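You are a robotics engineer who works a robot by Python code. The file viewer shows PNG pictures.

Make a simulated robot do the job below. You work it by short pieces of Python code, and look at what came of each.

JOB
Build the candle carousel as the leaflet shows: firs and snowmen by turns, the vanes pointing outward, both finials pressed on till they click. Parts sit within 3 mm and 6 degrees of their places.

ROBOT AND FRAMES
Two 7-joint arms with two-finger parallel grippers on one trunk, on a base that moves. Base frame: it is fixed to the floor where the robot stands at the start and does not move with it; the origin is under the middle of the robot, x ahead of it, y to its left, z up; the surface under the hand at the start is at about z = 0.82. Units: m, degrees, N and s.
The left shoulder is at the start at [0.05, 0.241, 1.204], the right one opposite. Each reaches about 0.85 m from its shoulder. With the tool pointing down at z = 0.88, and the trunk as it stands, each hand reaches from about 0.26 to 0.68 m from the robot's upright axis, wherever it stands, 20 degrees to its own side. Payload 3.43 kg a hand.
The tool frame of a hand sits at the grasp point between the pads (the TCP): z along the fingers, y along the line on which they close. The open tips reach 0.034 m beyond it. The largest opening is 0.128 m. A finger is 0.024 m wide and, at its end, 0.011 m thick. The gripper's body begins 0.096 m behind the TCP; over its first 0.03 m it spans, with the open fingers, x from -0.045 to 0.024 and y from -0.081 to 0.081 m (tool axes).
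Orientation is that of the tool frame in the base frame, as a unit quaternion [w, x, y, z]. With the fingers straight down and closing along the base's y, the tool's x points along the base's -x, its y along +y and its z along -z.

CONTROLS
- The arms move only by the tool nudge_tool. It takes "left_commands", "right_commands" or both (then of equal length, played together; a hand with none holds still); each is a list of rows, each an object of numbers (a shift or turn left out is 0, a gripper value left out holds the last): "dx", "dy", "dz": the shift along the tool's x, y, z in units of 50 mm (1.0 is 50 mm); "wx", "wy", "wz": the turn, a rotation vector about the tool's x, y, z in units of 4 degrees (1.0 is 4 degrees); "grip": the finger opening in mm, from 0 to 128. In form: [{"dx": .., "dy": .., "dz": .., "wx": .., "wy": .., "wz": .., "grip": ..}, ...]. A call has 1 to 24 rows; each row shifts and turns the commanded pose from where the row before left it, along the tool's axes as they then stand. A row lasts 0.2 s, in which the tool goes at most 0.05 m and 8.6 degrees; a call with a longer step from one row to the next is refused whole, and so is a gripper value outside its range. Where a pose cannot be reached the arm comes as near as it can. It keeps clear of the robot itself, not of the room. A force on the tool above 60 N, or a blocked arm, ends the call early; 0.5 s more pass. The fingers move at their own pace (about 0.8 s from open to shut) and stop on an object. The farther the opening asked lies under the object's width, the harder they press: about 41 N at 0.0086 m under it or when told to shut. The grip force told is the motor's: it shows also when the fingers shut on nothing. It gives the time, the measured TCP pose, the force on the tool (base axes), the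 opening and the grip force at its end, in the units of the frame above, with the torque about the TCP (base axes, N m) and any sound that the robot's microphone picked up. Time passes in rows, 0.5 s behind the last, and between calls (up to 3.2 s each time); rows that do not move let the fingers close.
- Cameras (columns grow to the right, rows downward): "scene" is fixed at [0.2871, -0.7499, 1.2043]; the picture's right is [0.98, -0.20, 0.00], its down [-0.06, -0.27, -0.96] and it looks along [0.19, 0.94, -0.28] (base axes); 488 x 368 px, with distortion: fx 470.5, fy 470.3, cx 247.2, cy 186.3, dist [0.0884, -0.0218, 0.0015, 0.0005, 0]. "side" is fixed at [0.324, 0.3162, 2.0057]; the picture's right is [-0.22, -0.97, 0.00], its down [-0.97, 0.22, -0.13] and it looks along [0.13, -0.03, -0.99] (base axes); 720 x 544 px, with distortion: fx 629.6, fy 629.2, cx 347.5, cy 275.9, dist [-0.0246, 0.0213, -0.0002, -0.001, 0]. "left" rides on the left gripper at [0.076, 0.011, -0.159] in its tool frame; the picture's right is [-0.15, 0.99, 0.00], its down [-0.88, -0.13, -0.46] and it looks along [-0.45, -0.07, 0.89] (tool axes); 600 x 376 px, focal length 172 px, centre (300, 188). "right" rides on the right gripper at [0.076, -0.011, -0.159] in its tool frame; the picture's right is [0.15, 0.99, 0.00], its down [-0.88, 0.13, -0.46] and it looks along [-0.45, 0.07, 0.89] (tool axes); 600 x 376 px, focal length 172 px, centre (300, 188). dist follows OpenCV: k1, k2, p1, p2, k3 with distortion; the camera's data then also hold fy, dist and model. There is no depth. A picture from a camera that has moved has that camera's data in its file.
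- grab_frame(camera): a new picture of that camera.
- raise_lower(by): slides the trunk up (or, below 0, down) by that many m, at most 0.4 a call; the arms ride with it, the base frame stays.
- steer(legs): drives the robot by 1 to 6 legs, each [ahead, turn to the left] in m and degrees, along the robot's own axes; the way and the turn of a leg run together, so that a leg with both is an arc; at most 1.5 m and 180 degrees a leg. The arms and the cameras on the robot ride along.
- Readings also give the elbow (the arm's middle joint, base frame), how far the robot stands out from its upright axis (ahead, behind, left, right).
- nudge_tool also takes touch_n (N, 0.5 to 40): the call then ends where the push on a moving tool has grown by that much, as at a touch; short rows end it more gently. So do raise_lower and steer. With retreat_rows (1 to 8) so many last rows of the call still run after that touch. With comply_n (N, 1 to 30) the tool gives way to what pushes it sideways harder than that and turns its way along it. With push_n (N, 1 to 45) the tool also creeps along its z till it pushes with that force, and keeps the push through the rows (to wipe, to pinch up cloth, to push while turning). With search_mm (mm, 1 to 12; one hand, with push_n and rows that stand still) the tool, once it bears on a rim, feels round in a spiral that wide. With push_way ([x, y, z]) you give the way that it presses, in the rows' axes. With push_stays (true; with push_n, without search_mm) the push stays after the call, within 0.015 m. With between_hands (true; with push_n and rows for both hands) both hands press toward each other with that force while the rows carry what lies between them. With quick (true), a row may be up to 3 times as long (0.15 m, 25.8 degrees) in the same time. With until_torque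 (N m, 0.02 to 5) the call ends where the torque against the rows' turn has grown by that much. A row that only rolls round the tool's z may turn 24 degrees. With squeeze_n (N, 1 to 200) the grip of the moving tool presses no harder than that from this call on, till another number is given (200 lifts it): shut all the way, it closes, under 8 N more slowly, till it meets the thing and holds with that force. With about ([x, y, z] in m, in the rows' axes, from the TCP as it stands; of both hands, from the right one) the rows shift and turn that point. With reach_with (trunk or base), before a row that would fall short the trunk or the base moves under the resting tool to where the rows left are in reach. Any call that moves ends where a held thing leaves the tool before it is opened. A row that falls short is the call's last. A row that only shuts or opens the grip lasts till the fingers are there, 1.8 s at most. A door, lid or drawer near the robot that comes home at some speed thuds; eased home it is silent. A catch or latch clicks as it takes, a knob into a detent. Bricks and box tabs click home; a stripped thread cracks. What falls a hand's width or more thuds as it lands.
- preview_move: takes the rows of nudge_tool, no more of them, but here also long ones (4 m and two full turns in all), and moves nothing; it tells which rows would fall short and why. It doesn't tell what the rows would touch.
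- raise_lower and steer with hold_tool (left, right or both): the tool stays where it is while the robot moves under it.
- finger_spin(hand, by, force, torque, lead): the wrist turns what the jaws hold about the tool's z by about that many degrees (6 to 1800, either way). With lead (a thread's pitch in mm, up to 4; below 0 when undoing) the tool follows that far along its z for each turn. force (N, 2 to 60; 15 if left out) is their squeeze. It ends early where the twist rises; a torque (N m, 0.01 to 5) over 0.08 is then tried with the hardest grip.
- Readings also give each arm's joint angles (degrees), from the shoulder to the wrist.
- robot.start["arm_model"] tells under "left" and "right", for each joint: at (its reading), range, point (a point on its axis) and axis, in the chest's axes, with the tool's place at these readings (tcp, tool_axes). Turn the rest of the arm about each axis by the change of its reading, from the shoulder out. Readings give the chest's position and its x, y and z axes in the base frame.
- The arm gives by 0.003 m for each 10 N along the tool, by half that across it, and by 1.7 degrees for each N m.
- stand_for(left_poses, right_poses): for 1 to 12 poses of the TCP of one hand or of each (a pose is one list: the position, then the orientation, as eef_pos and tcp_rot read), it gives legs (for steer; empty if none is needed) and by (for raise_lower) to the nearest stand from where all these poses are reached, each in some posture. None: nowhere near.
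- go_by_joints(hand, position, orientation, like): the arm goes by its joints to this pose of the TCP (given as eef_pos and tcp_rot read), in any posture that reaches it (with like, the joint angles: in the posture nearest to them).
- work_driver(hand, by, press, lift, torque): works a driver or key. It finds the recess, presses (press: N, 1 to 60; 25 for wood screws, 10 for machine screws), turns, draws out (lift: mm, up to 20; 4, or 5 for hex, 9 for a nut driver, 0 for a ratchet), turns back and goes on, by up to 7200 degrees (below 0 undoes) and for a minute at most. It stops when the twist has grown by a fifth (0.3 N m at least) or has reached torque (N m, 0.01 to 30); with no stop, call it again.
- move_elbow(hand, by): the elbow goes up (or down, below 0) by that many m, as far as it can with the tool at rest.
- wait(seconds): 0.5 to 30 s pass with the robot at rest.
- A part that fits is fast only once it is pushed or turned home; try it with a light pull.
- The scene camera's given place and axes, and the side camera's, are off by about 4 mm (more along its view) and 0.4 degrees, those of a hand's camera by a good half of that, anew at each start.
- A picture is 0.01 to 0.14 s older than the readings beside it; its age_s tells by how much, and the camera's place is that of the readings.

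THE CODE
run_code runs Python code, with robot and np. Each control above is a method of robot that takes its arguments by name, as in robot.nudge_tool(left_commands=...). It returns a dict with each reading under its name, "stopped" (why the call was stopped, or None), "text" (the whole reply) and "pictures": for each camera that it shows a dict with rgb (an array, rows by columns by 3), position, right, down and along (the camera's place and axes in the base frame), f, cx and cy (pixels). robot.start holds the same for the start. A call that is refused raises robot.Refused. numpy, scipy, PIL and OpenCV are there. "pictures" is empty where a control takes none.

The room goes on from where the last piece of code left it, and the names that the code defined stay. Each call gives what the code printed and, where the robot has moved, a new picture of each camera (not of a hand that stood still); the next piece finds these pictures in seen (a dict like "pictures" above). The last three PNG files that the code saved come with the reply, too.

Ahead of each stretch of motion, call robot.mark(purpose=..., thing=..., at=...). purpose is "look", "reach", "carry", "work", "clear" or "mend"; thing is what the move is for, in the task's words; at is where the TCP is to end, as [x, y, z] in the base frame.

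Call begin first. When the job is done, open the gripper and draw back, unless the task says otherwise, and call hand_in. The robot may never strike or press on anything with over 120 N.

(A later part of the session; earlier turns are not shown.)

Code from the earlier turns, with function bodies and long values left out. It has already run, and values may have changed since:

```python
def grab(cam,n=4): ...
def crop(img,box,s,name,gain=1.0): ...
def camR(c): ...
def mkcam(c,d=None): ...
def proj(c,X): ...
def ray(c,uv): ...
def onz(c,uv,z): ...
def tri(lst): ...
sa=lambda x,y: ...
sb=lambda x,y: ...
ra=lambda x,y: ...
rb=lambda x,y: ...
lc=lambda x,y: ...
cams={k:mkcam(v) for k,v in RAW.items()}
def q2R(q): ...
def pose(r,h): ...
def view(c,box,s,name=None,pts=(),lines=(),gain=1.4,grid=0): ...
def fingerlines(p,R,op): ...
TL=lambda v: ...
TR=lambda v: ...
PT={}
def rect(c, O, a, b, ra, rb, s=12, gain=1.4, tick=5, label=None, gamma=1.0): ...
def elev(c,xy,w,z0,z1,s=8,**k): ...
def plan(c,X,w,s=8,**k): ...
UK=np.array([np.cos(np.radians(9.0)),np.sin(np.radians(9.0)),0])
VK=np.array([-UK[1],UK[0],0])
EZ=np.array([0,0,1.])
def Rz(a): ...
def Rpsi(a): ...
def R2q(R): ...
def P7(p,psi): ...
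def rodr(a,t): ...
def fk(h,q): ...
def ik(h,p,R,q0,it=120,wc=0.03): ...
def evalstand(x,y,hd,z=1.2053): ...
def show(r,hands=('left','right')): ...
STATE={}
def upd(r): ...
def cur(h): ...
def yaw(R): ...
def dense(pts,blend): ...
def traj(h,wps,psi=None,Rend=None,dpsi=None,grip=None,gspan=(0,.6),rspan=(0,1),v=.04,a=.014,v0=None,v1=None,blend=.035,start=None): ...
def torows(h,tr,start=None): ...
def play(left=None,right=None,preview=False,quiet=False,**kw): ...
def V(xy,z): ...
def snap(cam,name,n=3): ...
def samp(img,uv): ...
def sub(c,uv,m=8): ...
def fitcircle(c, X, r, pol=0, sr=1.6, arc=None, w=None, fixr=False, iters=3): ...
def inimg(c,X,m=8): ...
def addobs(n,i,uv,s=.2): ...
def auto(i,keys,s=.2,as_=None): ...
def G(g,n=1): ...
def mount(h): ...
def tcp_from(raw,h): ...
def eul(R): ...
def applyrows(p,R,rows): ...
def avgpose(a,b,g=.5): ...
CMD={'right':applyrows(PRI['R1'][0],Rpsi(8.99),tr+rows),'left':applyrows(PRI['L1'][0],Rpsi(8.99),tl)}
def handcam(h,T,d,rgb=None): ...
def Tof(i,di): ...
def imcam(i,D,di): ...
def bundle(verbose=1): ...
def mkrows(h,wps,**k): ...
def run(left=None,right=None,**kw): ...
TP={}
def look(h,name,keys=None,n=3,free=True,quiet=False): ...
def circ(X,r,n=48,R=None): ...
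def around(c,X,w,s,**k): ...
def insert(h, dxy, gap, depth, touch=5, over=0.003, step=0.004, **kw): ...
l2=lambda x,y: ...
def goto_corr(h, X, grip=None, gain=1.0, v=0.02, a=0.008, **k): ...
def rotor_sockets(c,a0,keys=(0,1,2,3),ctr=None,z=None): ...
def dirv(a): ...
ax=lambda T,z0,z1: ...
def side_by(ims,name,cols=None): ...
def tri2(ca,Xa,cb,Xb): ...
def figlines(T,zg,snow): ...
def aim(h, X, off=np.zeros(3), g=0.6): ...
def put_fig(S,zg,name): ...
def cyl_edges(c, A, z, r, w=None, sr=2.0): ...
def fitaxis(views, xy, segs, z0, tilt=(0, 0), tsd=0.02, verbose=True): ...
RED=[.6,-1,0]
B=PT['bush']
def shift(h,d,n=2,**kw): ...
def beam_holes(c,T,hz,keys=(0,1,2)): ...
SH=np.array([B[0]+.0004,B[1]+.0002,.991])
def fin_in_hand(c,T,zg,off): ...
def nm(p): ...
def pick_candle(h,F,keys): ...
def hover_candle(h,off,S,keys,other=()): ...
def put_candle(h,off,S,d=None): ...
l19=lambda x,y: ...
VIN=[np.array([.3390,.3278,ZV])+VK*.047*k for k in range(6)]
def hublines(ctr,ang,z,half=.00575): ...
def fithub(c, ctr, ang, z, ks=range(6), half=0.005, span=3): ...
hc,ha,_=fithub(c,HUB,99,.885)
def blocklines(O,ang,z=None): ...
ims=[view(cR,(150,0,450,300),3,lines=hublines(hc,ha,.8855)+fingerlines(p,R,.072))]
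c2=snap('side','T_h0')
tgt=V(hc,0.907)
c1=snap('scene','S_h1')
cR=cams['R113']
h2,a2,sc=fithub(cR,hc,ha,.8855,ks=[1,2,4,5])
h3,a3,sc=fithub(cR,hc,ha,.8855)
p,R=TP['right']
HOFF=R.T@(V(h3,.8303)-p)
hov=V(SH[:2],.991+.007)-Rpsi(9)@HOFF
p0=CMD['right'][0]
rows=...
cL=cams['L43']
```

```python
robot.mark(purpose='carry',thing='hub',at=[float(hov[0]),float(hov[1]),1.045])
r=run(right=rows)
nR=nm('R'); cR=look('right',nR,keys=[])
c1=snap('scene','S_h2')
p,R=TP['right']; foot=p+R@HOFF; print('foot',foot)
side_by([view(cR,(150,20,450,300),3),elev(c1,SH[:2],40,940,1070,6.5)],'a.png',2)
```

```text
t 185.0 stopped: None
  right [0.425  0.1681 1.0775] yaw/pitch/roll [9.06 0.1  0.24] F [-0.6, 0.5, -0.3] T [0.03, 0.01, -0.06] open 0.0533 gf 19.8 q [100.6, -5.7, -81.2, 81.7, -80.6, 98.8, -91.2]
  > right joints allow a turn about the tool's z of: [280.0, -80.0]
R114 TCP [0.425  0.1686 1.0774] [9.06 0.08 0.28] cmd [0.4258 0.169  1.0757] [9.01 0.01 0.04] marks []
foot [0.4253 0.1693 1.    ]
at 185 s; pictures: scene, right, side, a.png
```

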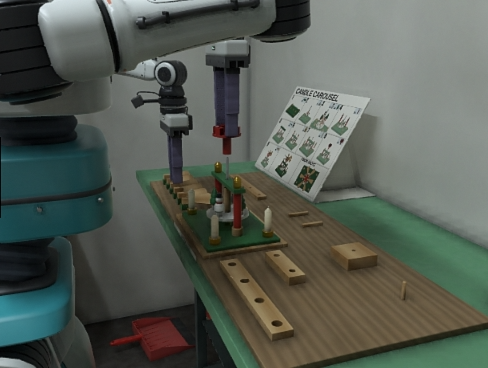

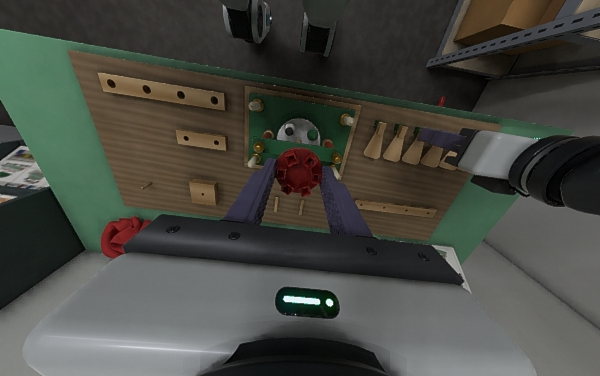

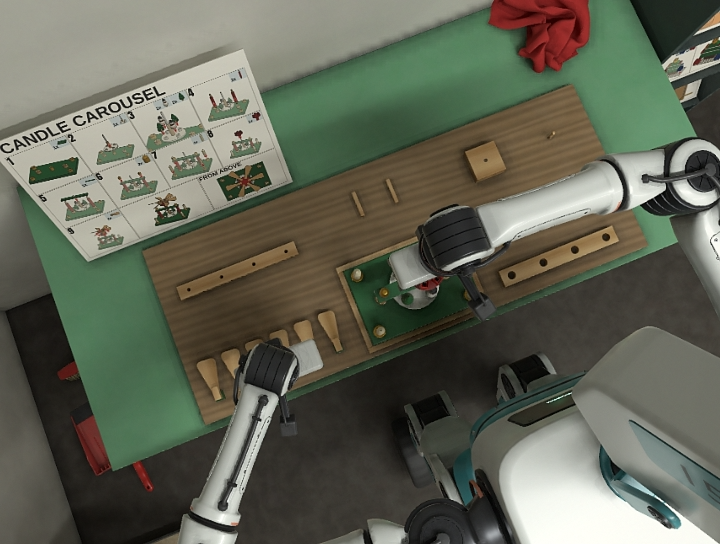

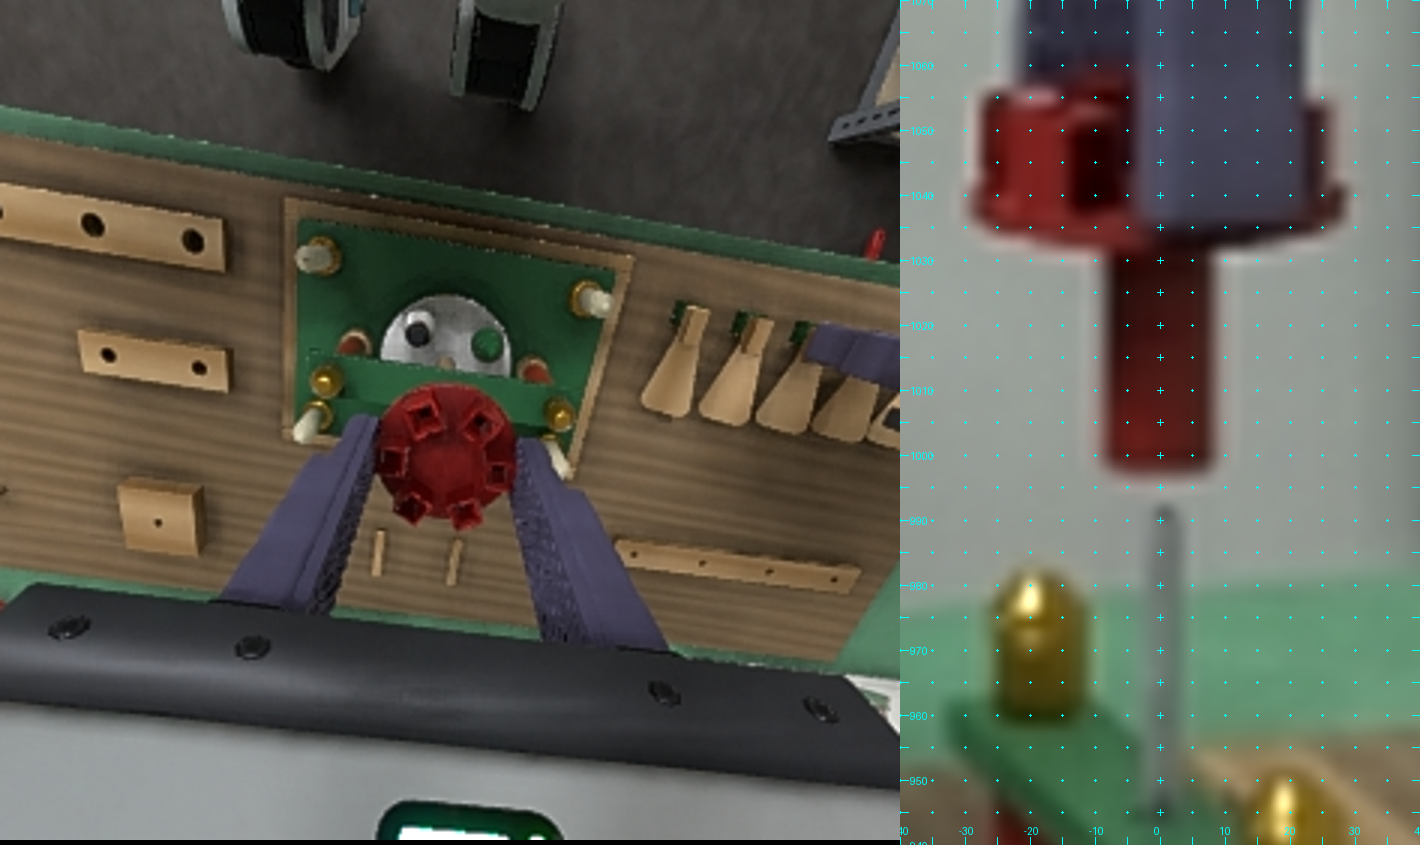

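```python
c1=cams['S_h2']; cR=cams[nR]
xs=fitaxis(['S_h2'],foot[:2],[(np.arange(1.003,1.026,.002),.0085,RED)],1.0)
for z in (.983,.985,.987): print(z,cyl_edges(c1,SH[:2],z,.003,[.3,.4,.3]))
for z in (1.003,1.008,1.012): print(z,cyl_edges(c1,SH[:2],z,.0085,[0,.5,.5]))
L=[circ(V(PT[k][:2],z),.0075) for k in('sockL','sockR') for z in (.957,)]
bm=np.array([V(B[:2],.9445)+UK*a+VK*b for a,b in((.012,.078),(.012,-.078),(-.012,-.078),(-.012,.078),(.012,.078))])
h4,a4,sc=fithub(cR,foot[:2],ha,foot[2]+.0552); print(h4,a4,sc)
side_by([view(cR,(240,115,360,205),9,lines=L+[bm]+hublines(h4,a4,foot[2]+.0552)),elev(c1,hc,20,820,880,10)],'a.png',2)
cL=look('left',nm('L'),keys=[]); around(cL,V(SH[:2],.97),60,6).save('b.png')
```

```text
axis at z=1.000 [0.4262 0.1692] tilt deg [ 0.24 -0.04] {'S_h2': (12, 0.0, 8.3)}
0.983 None
0.985 None
0.987 None
1.003 None
1.008 None
1.012 None
[0.4255 0.1692] 99.7835371605613 0.5262460708618164
L115 TCP [0.3322 0.4209 0.9103] [ 9.1  -0.22 -0.01] cmd [0.3318 0.4216 0.91  ] [ 9.04 -0.05 -0.03] marks []
at 185 s; pictures: a.png, b.png
```

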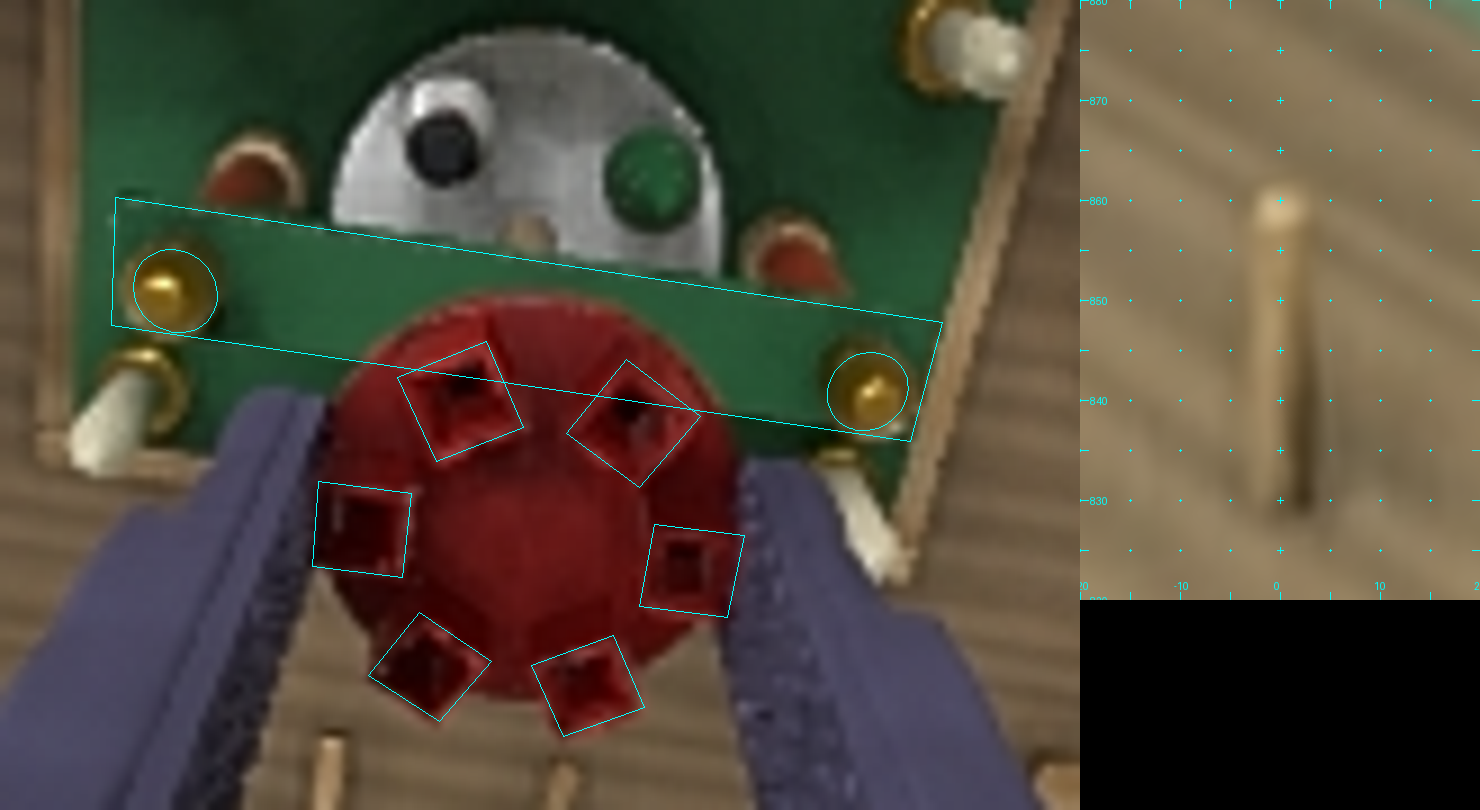

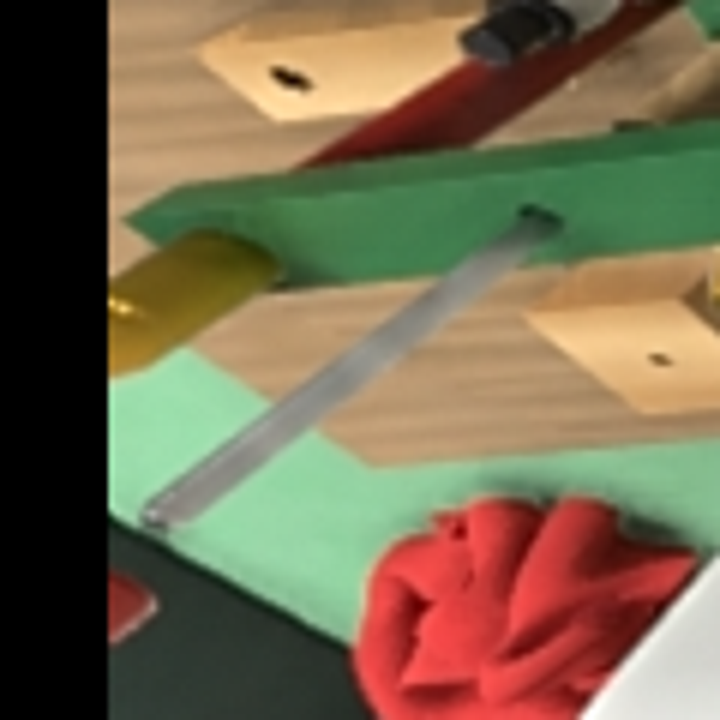

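```python
nL=[k for k in cams if k.startswith('L')][-1]; print(nL)
for z in (.970,.975,.983,.985,.987):
    print(z,[None if e is None else (round(e[1]*1e3,2),round(e[2]*1e3,2)) for e in (cyl_edges(c1,SH[:2],z,.003,[-.3,-.4,-.3],sr=1.4),cyl_edges(cams[nL],SH[:2],z,.003,[0,-1,0]))])
xs2=fitaxis(['S_h2',nL],SH[:2],[(np.arange(.972,.988,.002),.003,[-.1,-1,-.1])],.991)
side_by([elev(c1,SH[:2],15,975,1010,20),elev(cams[nL],SH[:2],15,960,995,20)],'a.png',2)
```

```text
L115
0.97 [None, (np.float64(0.21), np.float64(2.44))]
0.975 [None, (np.float64(0.07), np.float64(2.59))]
0.983 [(np.float64(0.8), np.float64(2.88)), (np.float64(-0.35), np.float64(2.9))]
0.985 [(np.float64(1.01), np.float64(2.69)), (np.float64(-0.33), np.float64(2.84))]
0.987 [(np.float64(1.16), np.float64(2.57)), (np.float64(-0.34), np.float64(2.84))]
axis at z=0.991 [0.4273 0.1689] tilt deg [0.35 0.17] {'S_h2': (9, 0.01, 2.8), 'L115': (9, 0.0, 2.8)}
at 185 s; pictures: a.png
```

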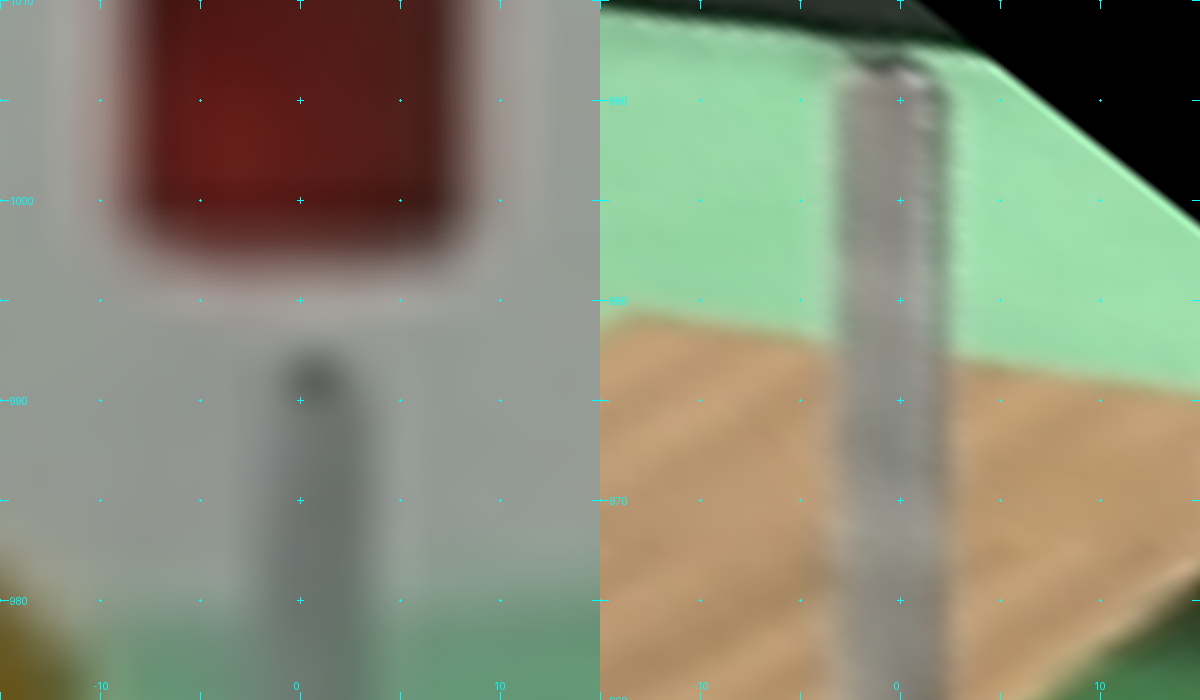

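```python
r=insert('right',[.0008,.0001],.007,.030,touch=5,over=.004)
nR=nm('R'); cR=look('right',nR,keys=[],free=False)
c1=snap('scene','S_h3'); cL=look('left',nm('L'),keys=[],quiet=True); nL=[k for k in cams if k.startswith('L')][-1]
side_by([elev(c1,SH[:2],40,930,1040,7),elev(cL,SH[:2],40,930,1040,7)],'a.png',2)
```

```text
t 187.7 stopped: None
  right [0.4267 0.1684 1.0352] yaw/pitch/roll [9.18 0.21 0.25] F [-0.1, 0.0, -0.1] T [-0.02, 0.0, -0.03] open 0.0533 gf 19.2 q [96.7, -5.1, -84.7, 83.9, -83.8, 95.1, -90.7]
  > right joints allow a turn about the tool's z of: [270.0, -80.0]
  went down 42.2 mm (seat expected at 37.0)
R116 TCP [0.4256 0.1689 1.035 ] [9.14 0.19 0.27] cmd [0.4264 0.1689 1.0352] [9.05 0.06 0.13] marks []
at 188 s; pictures: scene, right, side, a.png
```

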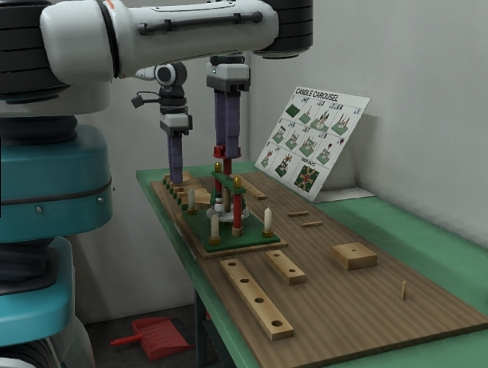

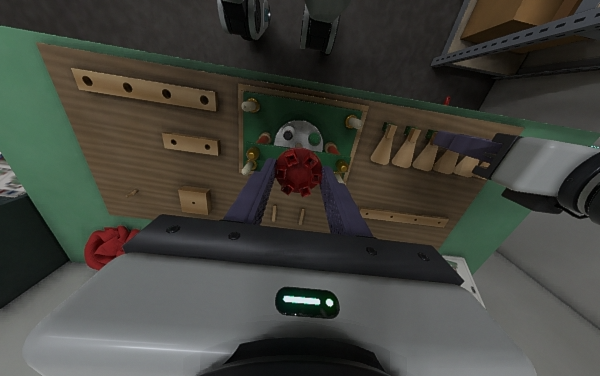

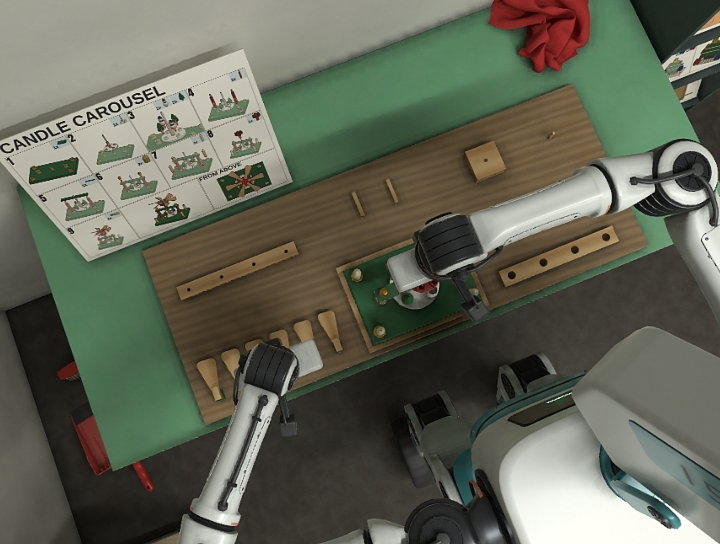

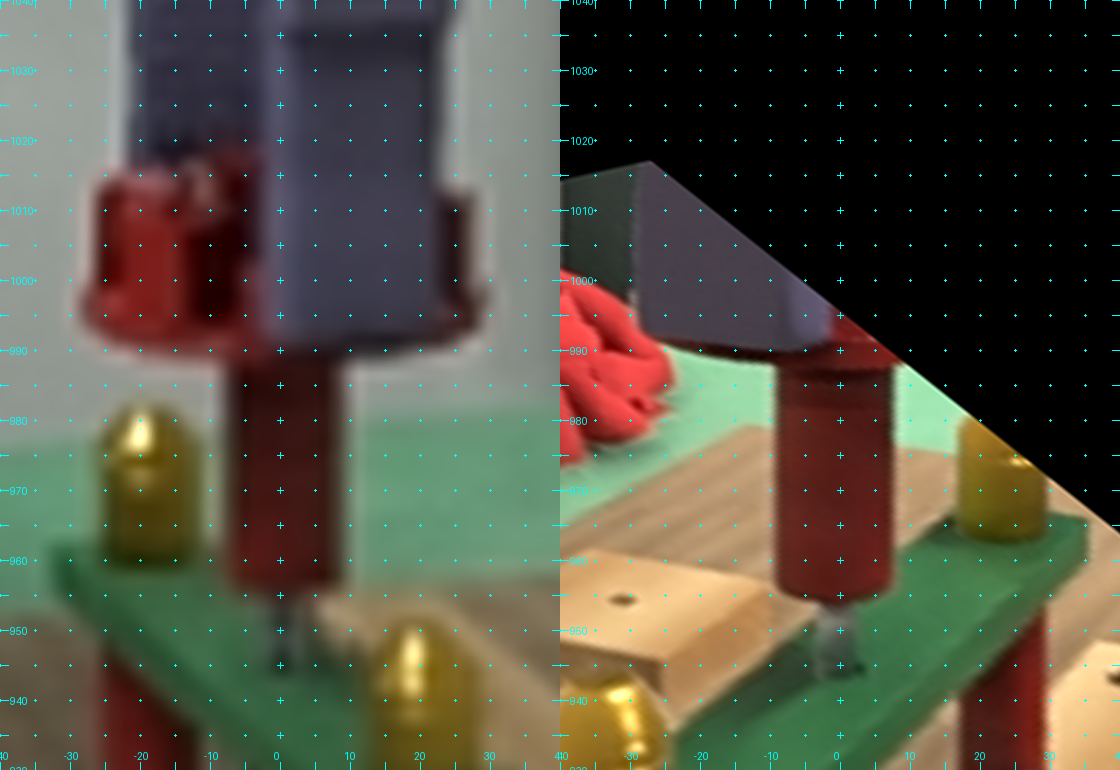

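```python
r=shift('right',[0,0,-.008],n=4,touch_n=4)
nR=nm('R'); cR=look('right',nR,keys=[],free=False)
c1=snap('scene','S_h3'); nL=nm('L'); cL=look('left',nL,keys=[],quiet=True)
p,R=TP['right']; foot=p+R@HOFF; print('foot',foot)
h4,a4,sc=fithub(cR,foot[:2],ha,foot[2]+.0552); print(h4,a4,sc)
side_by([elev(c1,SH[:2],40,930,1040,7),elev(cL,SH[:2],40,930,1040,7)],'a.png',2)
```

```text
t 189.0 stopped: stopped in row 4 (right hand): the force on the tool changed by as much as was asked; the commanded pose now lies on the row's line, as far along as the tool got
  right [0.4263 0.1688 1.0317] yaw/pitch/roll [9.18 0.21 0.25] F [0.0, -0.4, 0.7] T [0.01, -0.03, 0.0] open 0.0533 gf 19.7 q [96.4, -5.2, -84.9, 83.7, -84.1, 94.9, -90.7]
  > right joints allow a turn about the tool's z of: [270.0, -80.0]
  > stopped in row 4 (right hand): the force on the tool changed by as much as was asked; the commanded pose now lies on the row's line, as far along as the tool got
R118 TCP [0.4264 0.1694 1.0321] [9.14 0.13 0.25] cmd [0.4263 0.1688 1.0317] [9.18 0.21 0.25] marks []
foot [0.4266 0.17   0.9548]
[0.4269 0.17  ] 100.00287117641787 0.528641939163208
at 189 s; pictures: scene, side, a.png
```

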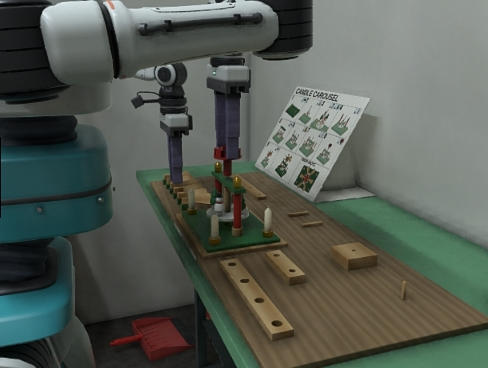

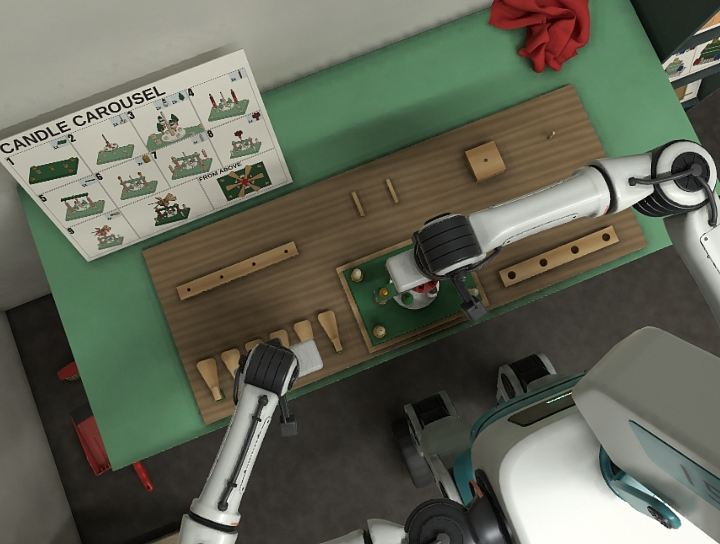

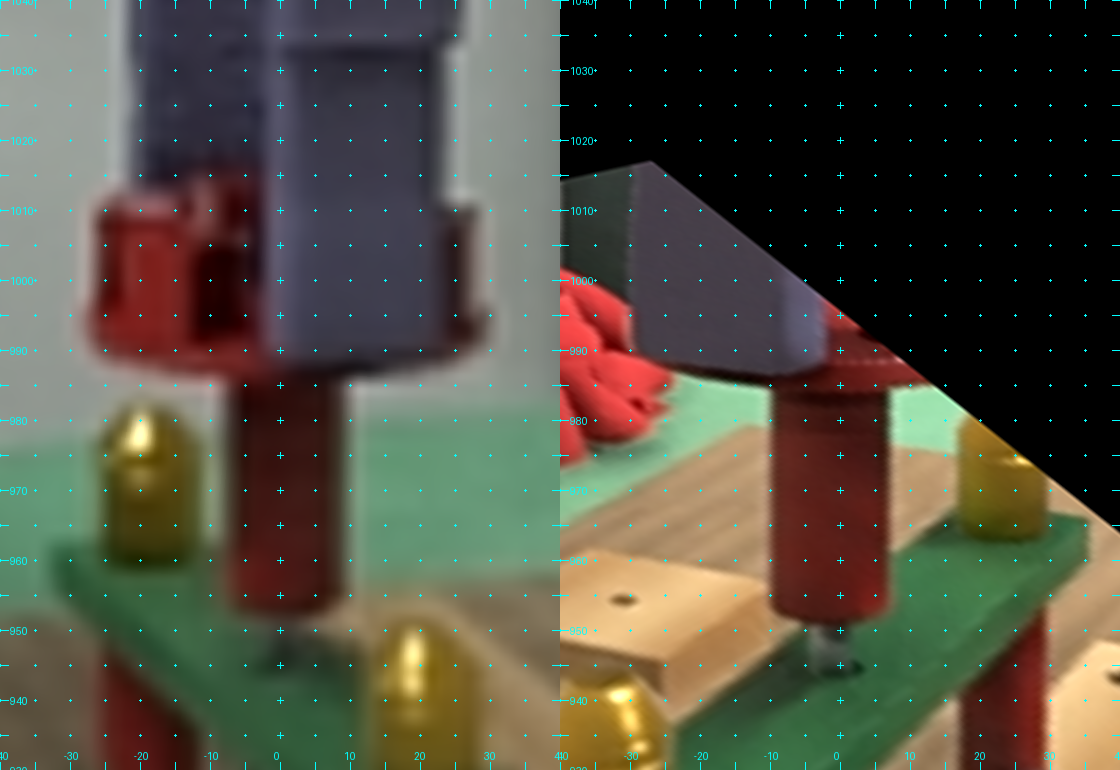

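```python
ZH=1.0098
park=np.array([0.52,-0.07,1.04])
robot.mark(purpose='clear',thing='hub',at=[float(x) for x in park])
p0=CMD['right'][0]
rows=mkrows('right',[p0+[0,0,.045],V(p0[:2]+[.03,-.08],1.085),park],psi=9,blend=[.015,.05])
print(len(rows),robot.preview_move(right_commands=rows)['text'])
r=run(right=G(68))
r=run(right=rows)
nR=nm('R'); cR=look('right',nR,keys=[])
c1=snap('scene','S_h4'); c2=snap('side','T_h4')
print(proj(cR,V(SH[:2],ZH)))
side_by([elev(c1,SH[:2],40,930,1040,6),around(cR,V(SH[:2],.99),55,6,lines=hublines(SH[:2],99.5,ZH)),around(c2,V(SH[:2],ZH),40,8,lines=hublines(SH[:2],99.5,ZH))],'a.png',3)
```

```text
10 every row is in reach
t 189.8 stopped: None
  right [0.4262 0.1688 1.0317] yaw/pitch/roll [9.18 0.21 0.25] F [0.2, -0.4, -0.7] T [0.02, 0.0, -0.02] open 0.068 gf 0.1 q [96.4, -5.2, -84.9, 83.7, -84.1, 94.9, -90.7]
  > right joints allow a turn about the tool's z of: [270.0, -80.0]
t 192.4 stopped: None
  right [ 0.52   -0.0694  1.0419] yaw/pitch/roll [ 9.06 -0.46 -0.04] F [-0.1, -0.6, 0.2] T [-0.02, -0.02, -0.01] open 0.068 gf 0.0 q [93.4, 37.3, -80.6, 105.8, -84.6, 100.2, -110.9]
  > right joints allow a turn about the tool's z of: [280.0, -60.0]
R120 TCP [ 0.5204 -0.0694  1.0415] [ 9.12 -0.44  0.01] cmd [ 0.52   -0.0699  1.0403] [ 9.01 -0.07 -0.01] marks []
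[[523.4517 158.463 ]]
at 192 s; pictures: scene, right, side, a.png
```

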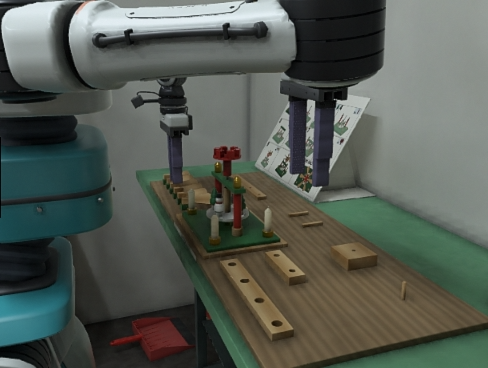

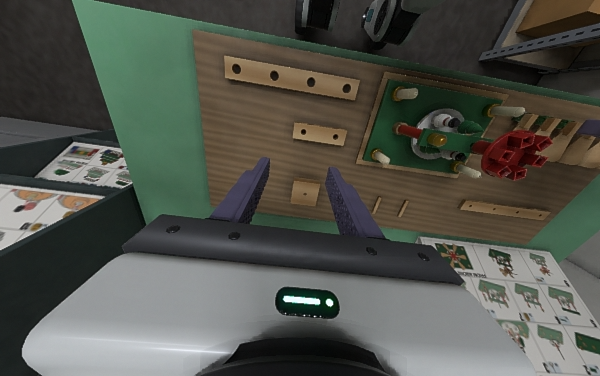

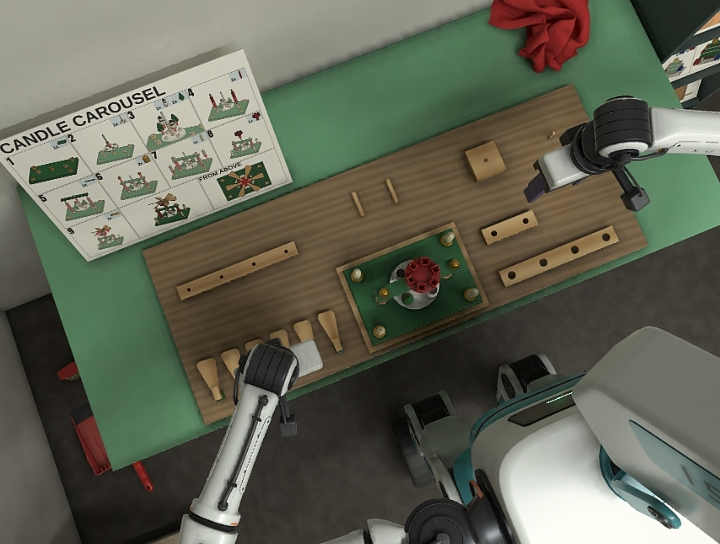

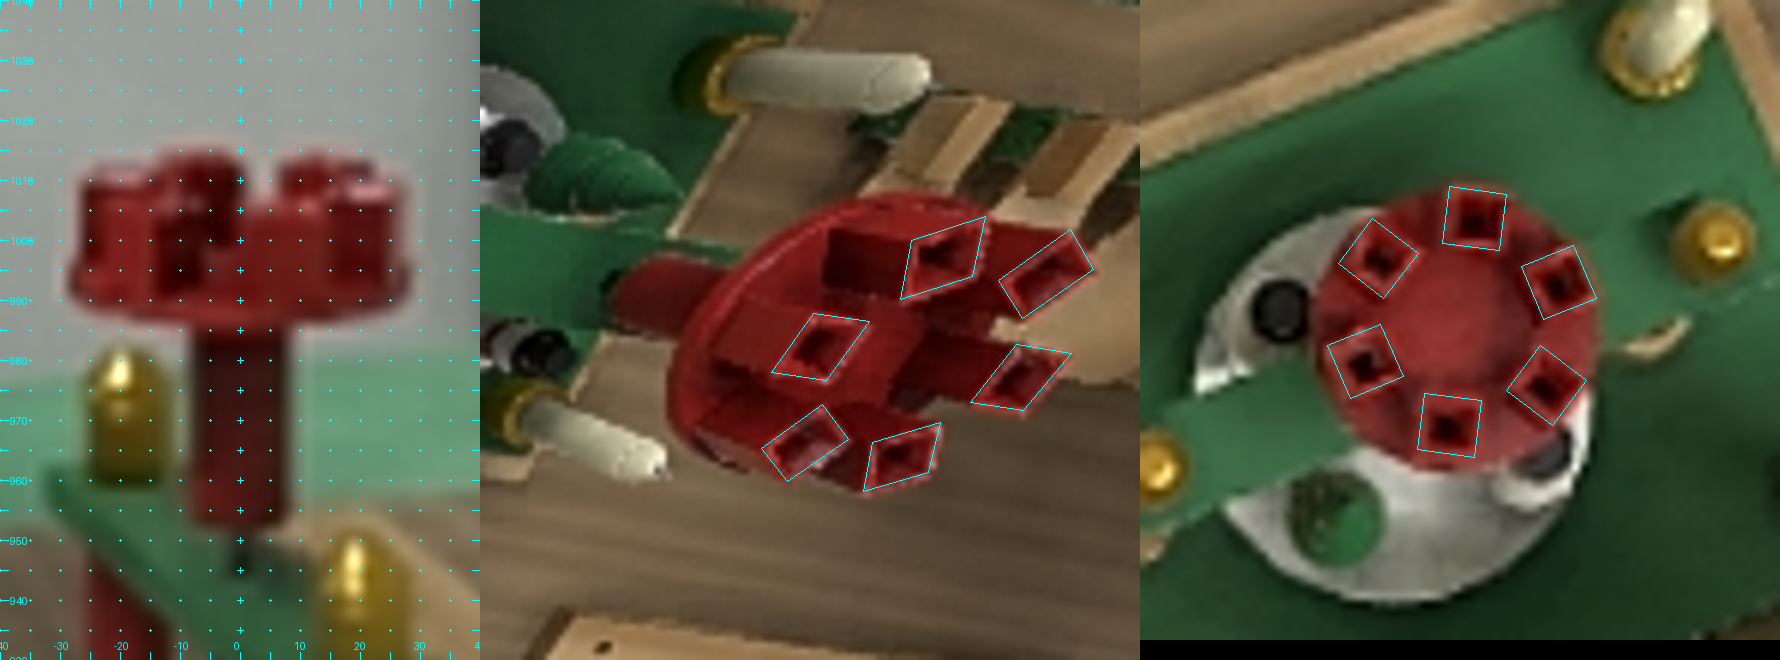

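```python
for c in (cR,c2): print(fithub(c,SH[:2],99.5,ZH))
nRpark=nR
O=VIN[2]-VK*.0003
tgt=V((O+UK*.0073)[:2],.8825); print(tgt,TP['left'][0])
robot.mark(purpose='reach',thing='vane',at=[float(x) for x in tgt])
r=run(left=goto_corr('left',tgt,gain=.6),touch_n=6)
if not r['stopped']:
    r=run(left=G(0),squeeze_n=18)
nL=nm('L'); cL=look('left',nL,keys=[],free=False)
c1=snap('scene','S_v1')
p,R=TP['left']
side_by([around(cL,O+UK*.025,45,8,lines=blocklines(O,9)+fingerlines(p,R,STATE['left_opening'])),elev(c1,O[:2]+UK[:2]*.02,50,820,910,7)],'a.png',2)
```

```text
(array([0.4265, 0.1698]), np.float64(98.82545707247967), np.float64(0.6571254730224609))
(array([0.4258, 0.1687]), np.float64(99.4880921713923), np.float64(0.8190908432006836))
[0.3316 0.4215 0.8825] [0.332  0.4209 0.9102]
t 194.0 stopped: None
  left [0.3317 0.4223 0.8827] yaw/pitch/roll [ 9.18 -0.22 -0.13] F [-1.0, -0.1, 0.0] T [0.01, -0.02, 0.0] open 0.0234 gf 0.1 q [71.8, 85.8, -89.1, 125.9, 78.5, -76.7, 41.6]
  > left joints allow a turn about the tool's z of: [210.0, -130.0]
t 195.3 stopped: None
  left [0.3316 0.422  0.8825] yaw/pitch/roll [ 9.18 -0.22 -0.13] F [-0.4, 0.5, 0.1] T [-0.04, 0.02, 0.0] open 0.0112 gf 16.9 q [71.8, 85.8, -89.1, 126.0, 78.5, -76.7, 41.6]
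  > left joints allow a turn about the tool's z of: [210.0, -130.0]
L121 TCP [0.3319 0.4222 0.882 ] [ 9.14 -0.22 -0.13] cmd [0.3317 0.4217 0.8825] [ 9.11 -0.18 -0.05] marks []
at 195 s; pictures: scene, left, side, a.png
```

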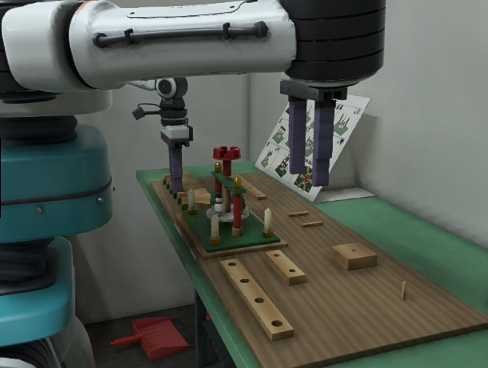

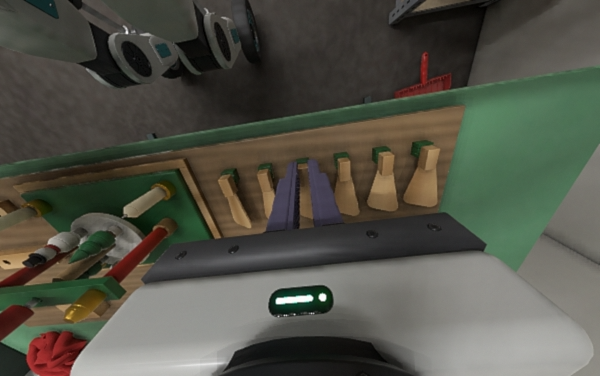

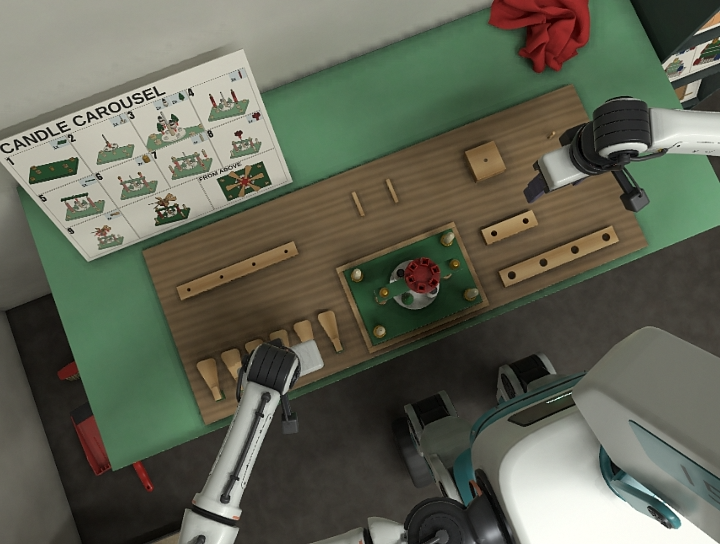

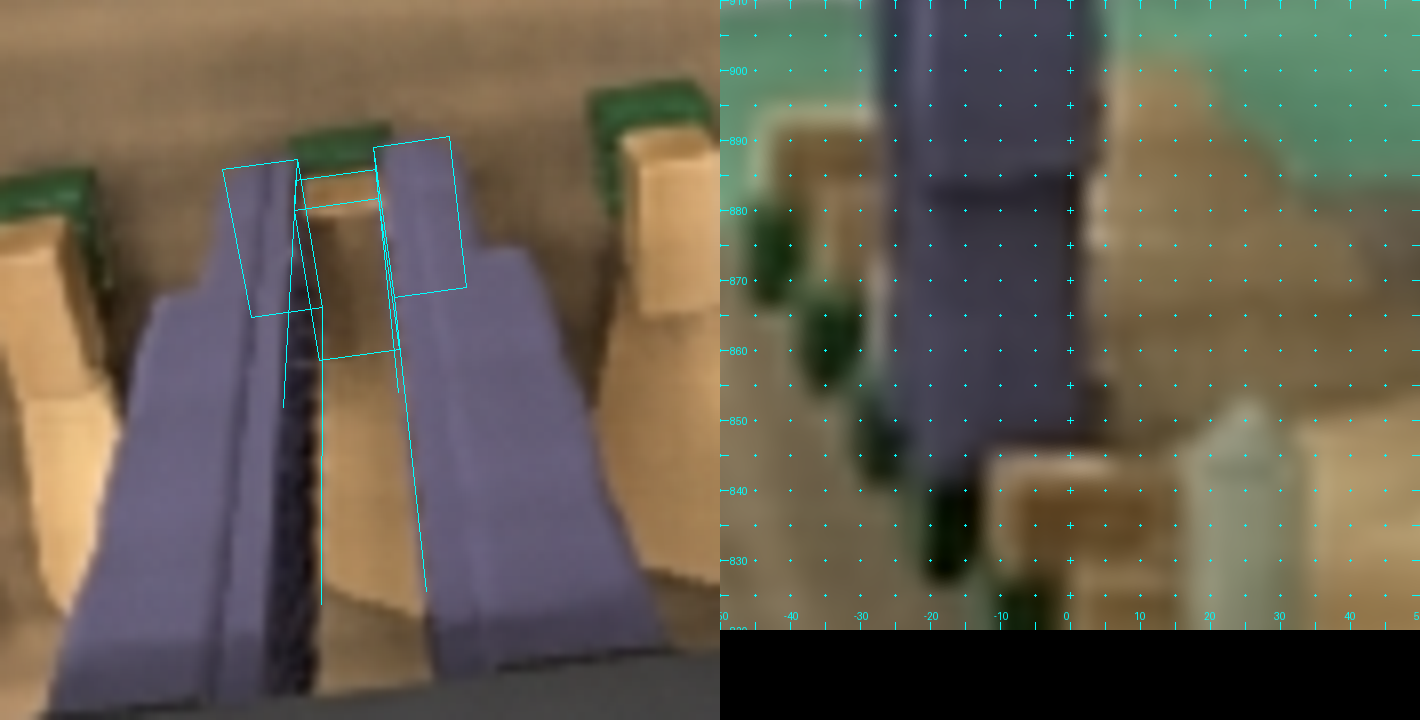

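```python
p,R=TP['left']
Ot=R.T@(O+UK*.0007-p); print(Ot*1e3); Ot[1]=0
HC=np.array([.4263,.1695]); HA=99.2
def sock(th,c=None): return V(HC if c is None else c,ZH)+dirv(th)*.021
def pegoff(Ot,Rv):  # peg centre at block bottom, in tool; Rv = vane axes (u,v,up) in tool
    return Ot+Rv@np.array([.006,0,-.012])
Rv=np.array([[-1,0,0],[0,1,0],[0,0,-1.]])
PO=pegoff(Ot,Rv); print(PO*1e3)
th=HA+240; Rt=Rpsi(th)
hov=sock(th)+EZ*.020-Rt@PO; print(hov)
p0=CMD['left'][0]
rows=mkrows('left',[p0+[0,0,.05],np.array([.365,.335,1.05]),V(hov[:2]+[-.012,.04],hov[2]+.018),hov+[0,0,.008],hov],Rend=Rt,blend=[.02,.05,.02,.005],rspan=(.15,.9))
print(len(rows),robot.preview_move(left_commands=rows)['text'])
```

```text
[ 7.1484 -0.5596 24.4371]
[ 1.1484  0.     36.4371]
[0.447  0.1616 1.0662]
12 every row is in reach
at 195 s; pictures: scene, side
```

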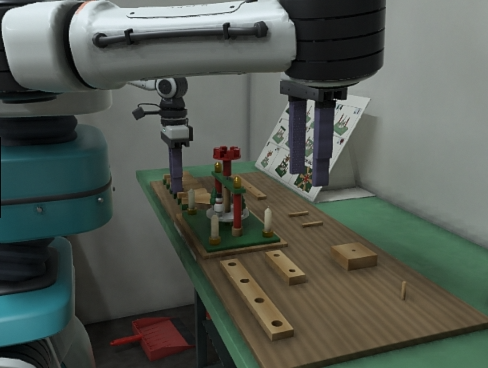

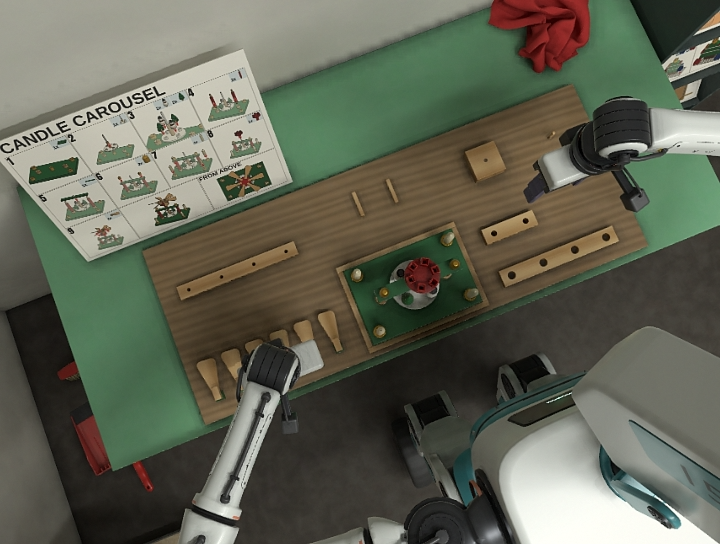

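```python
robot.mark(purpose='carry',thing='vane',at=[float(hov[0]),float(hov[1]),float(hov[2]-.02)])
r=run(left=rows)
def shots():
    global nL,nR,cL,cR,c1,c2
    nL=nm('L'); cL=look('left',nL,keys=[]); nR=nm('R'); cR=look('right',nR,keys=[],quiet=True); c1=snap('scene',nm('S')); c2=snap('side',nm('T'))
shots()
p,R=TP['left']; X=p+R@PO; print('peg root',X,'sock',sock(th))
side_by([around(cL,V(HC,ZH+.01),45,8,lines=hublines(HC,HA,ZH)+blocklines(p+R@Ot,yaw(R))),elev(cR,X[:2],45,985,1065,9),elev(c1,X[:2],45,985,1065,9)],'a.png',2)
```

```text
t 198.2 stopped: None
  left [0.4454 0.1621 1.0637] yaw/pitch/roll [-20.98  -0.13  -0.09] F [0.3, 0.5, 0.2] T [-0.03, 0.0, 0.0] open 0.0112 gf 17.0 q [97.4, 30.8, -80.2, 109.2, 100.7, -100.5, 50.1]
  > left joints allow a turn about the tool's z of: [220.0, -120.0]
L122 TCP [0.4453 0.162  1.0639] [-20.93  -0.12  -0.1 ] cmd [0.4468 0.1617 1.0659] [-20.83  -0.02  -0.01] marks []
peg root [0.4443 0.1623 1.0275] sock [0.4459 0.162  1.0098]
at 198 s; pictures: scene, left, side, a.png
```

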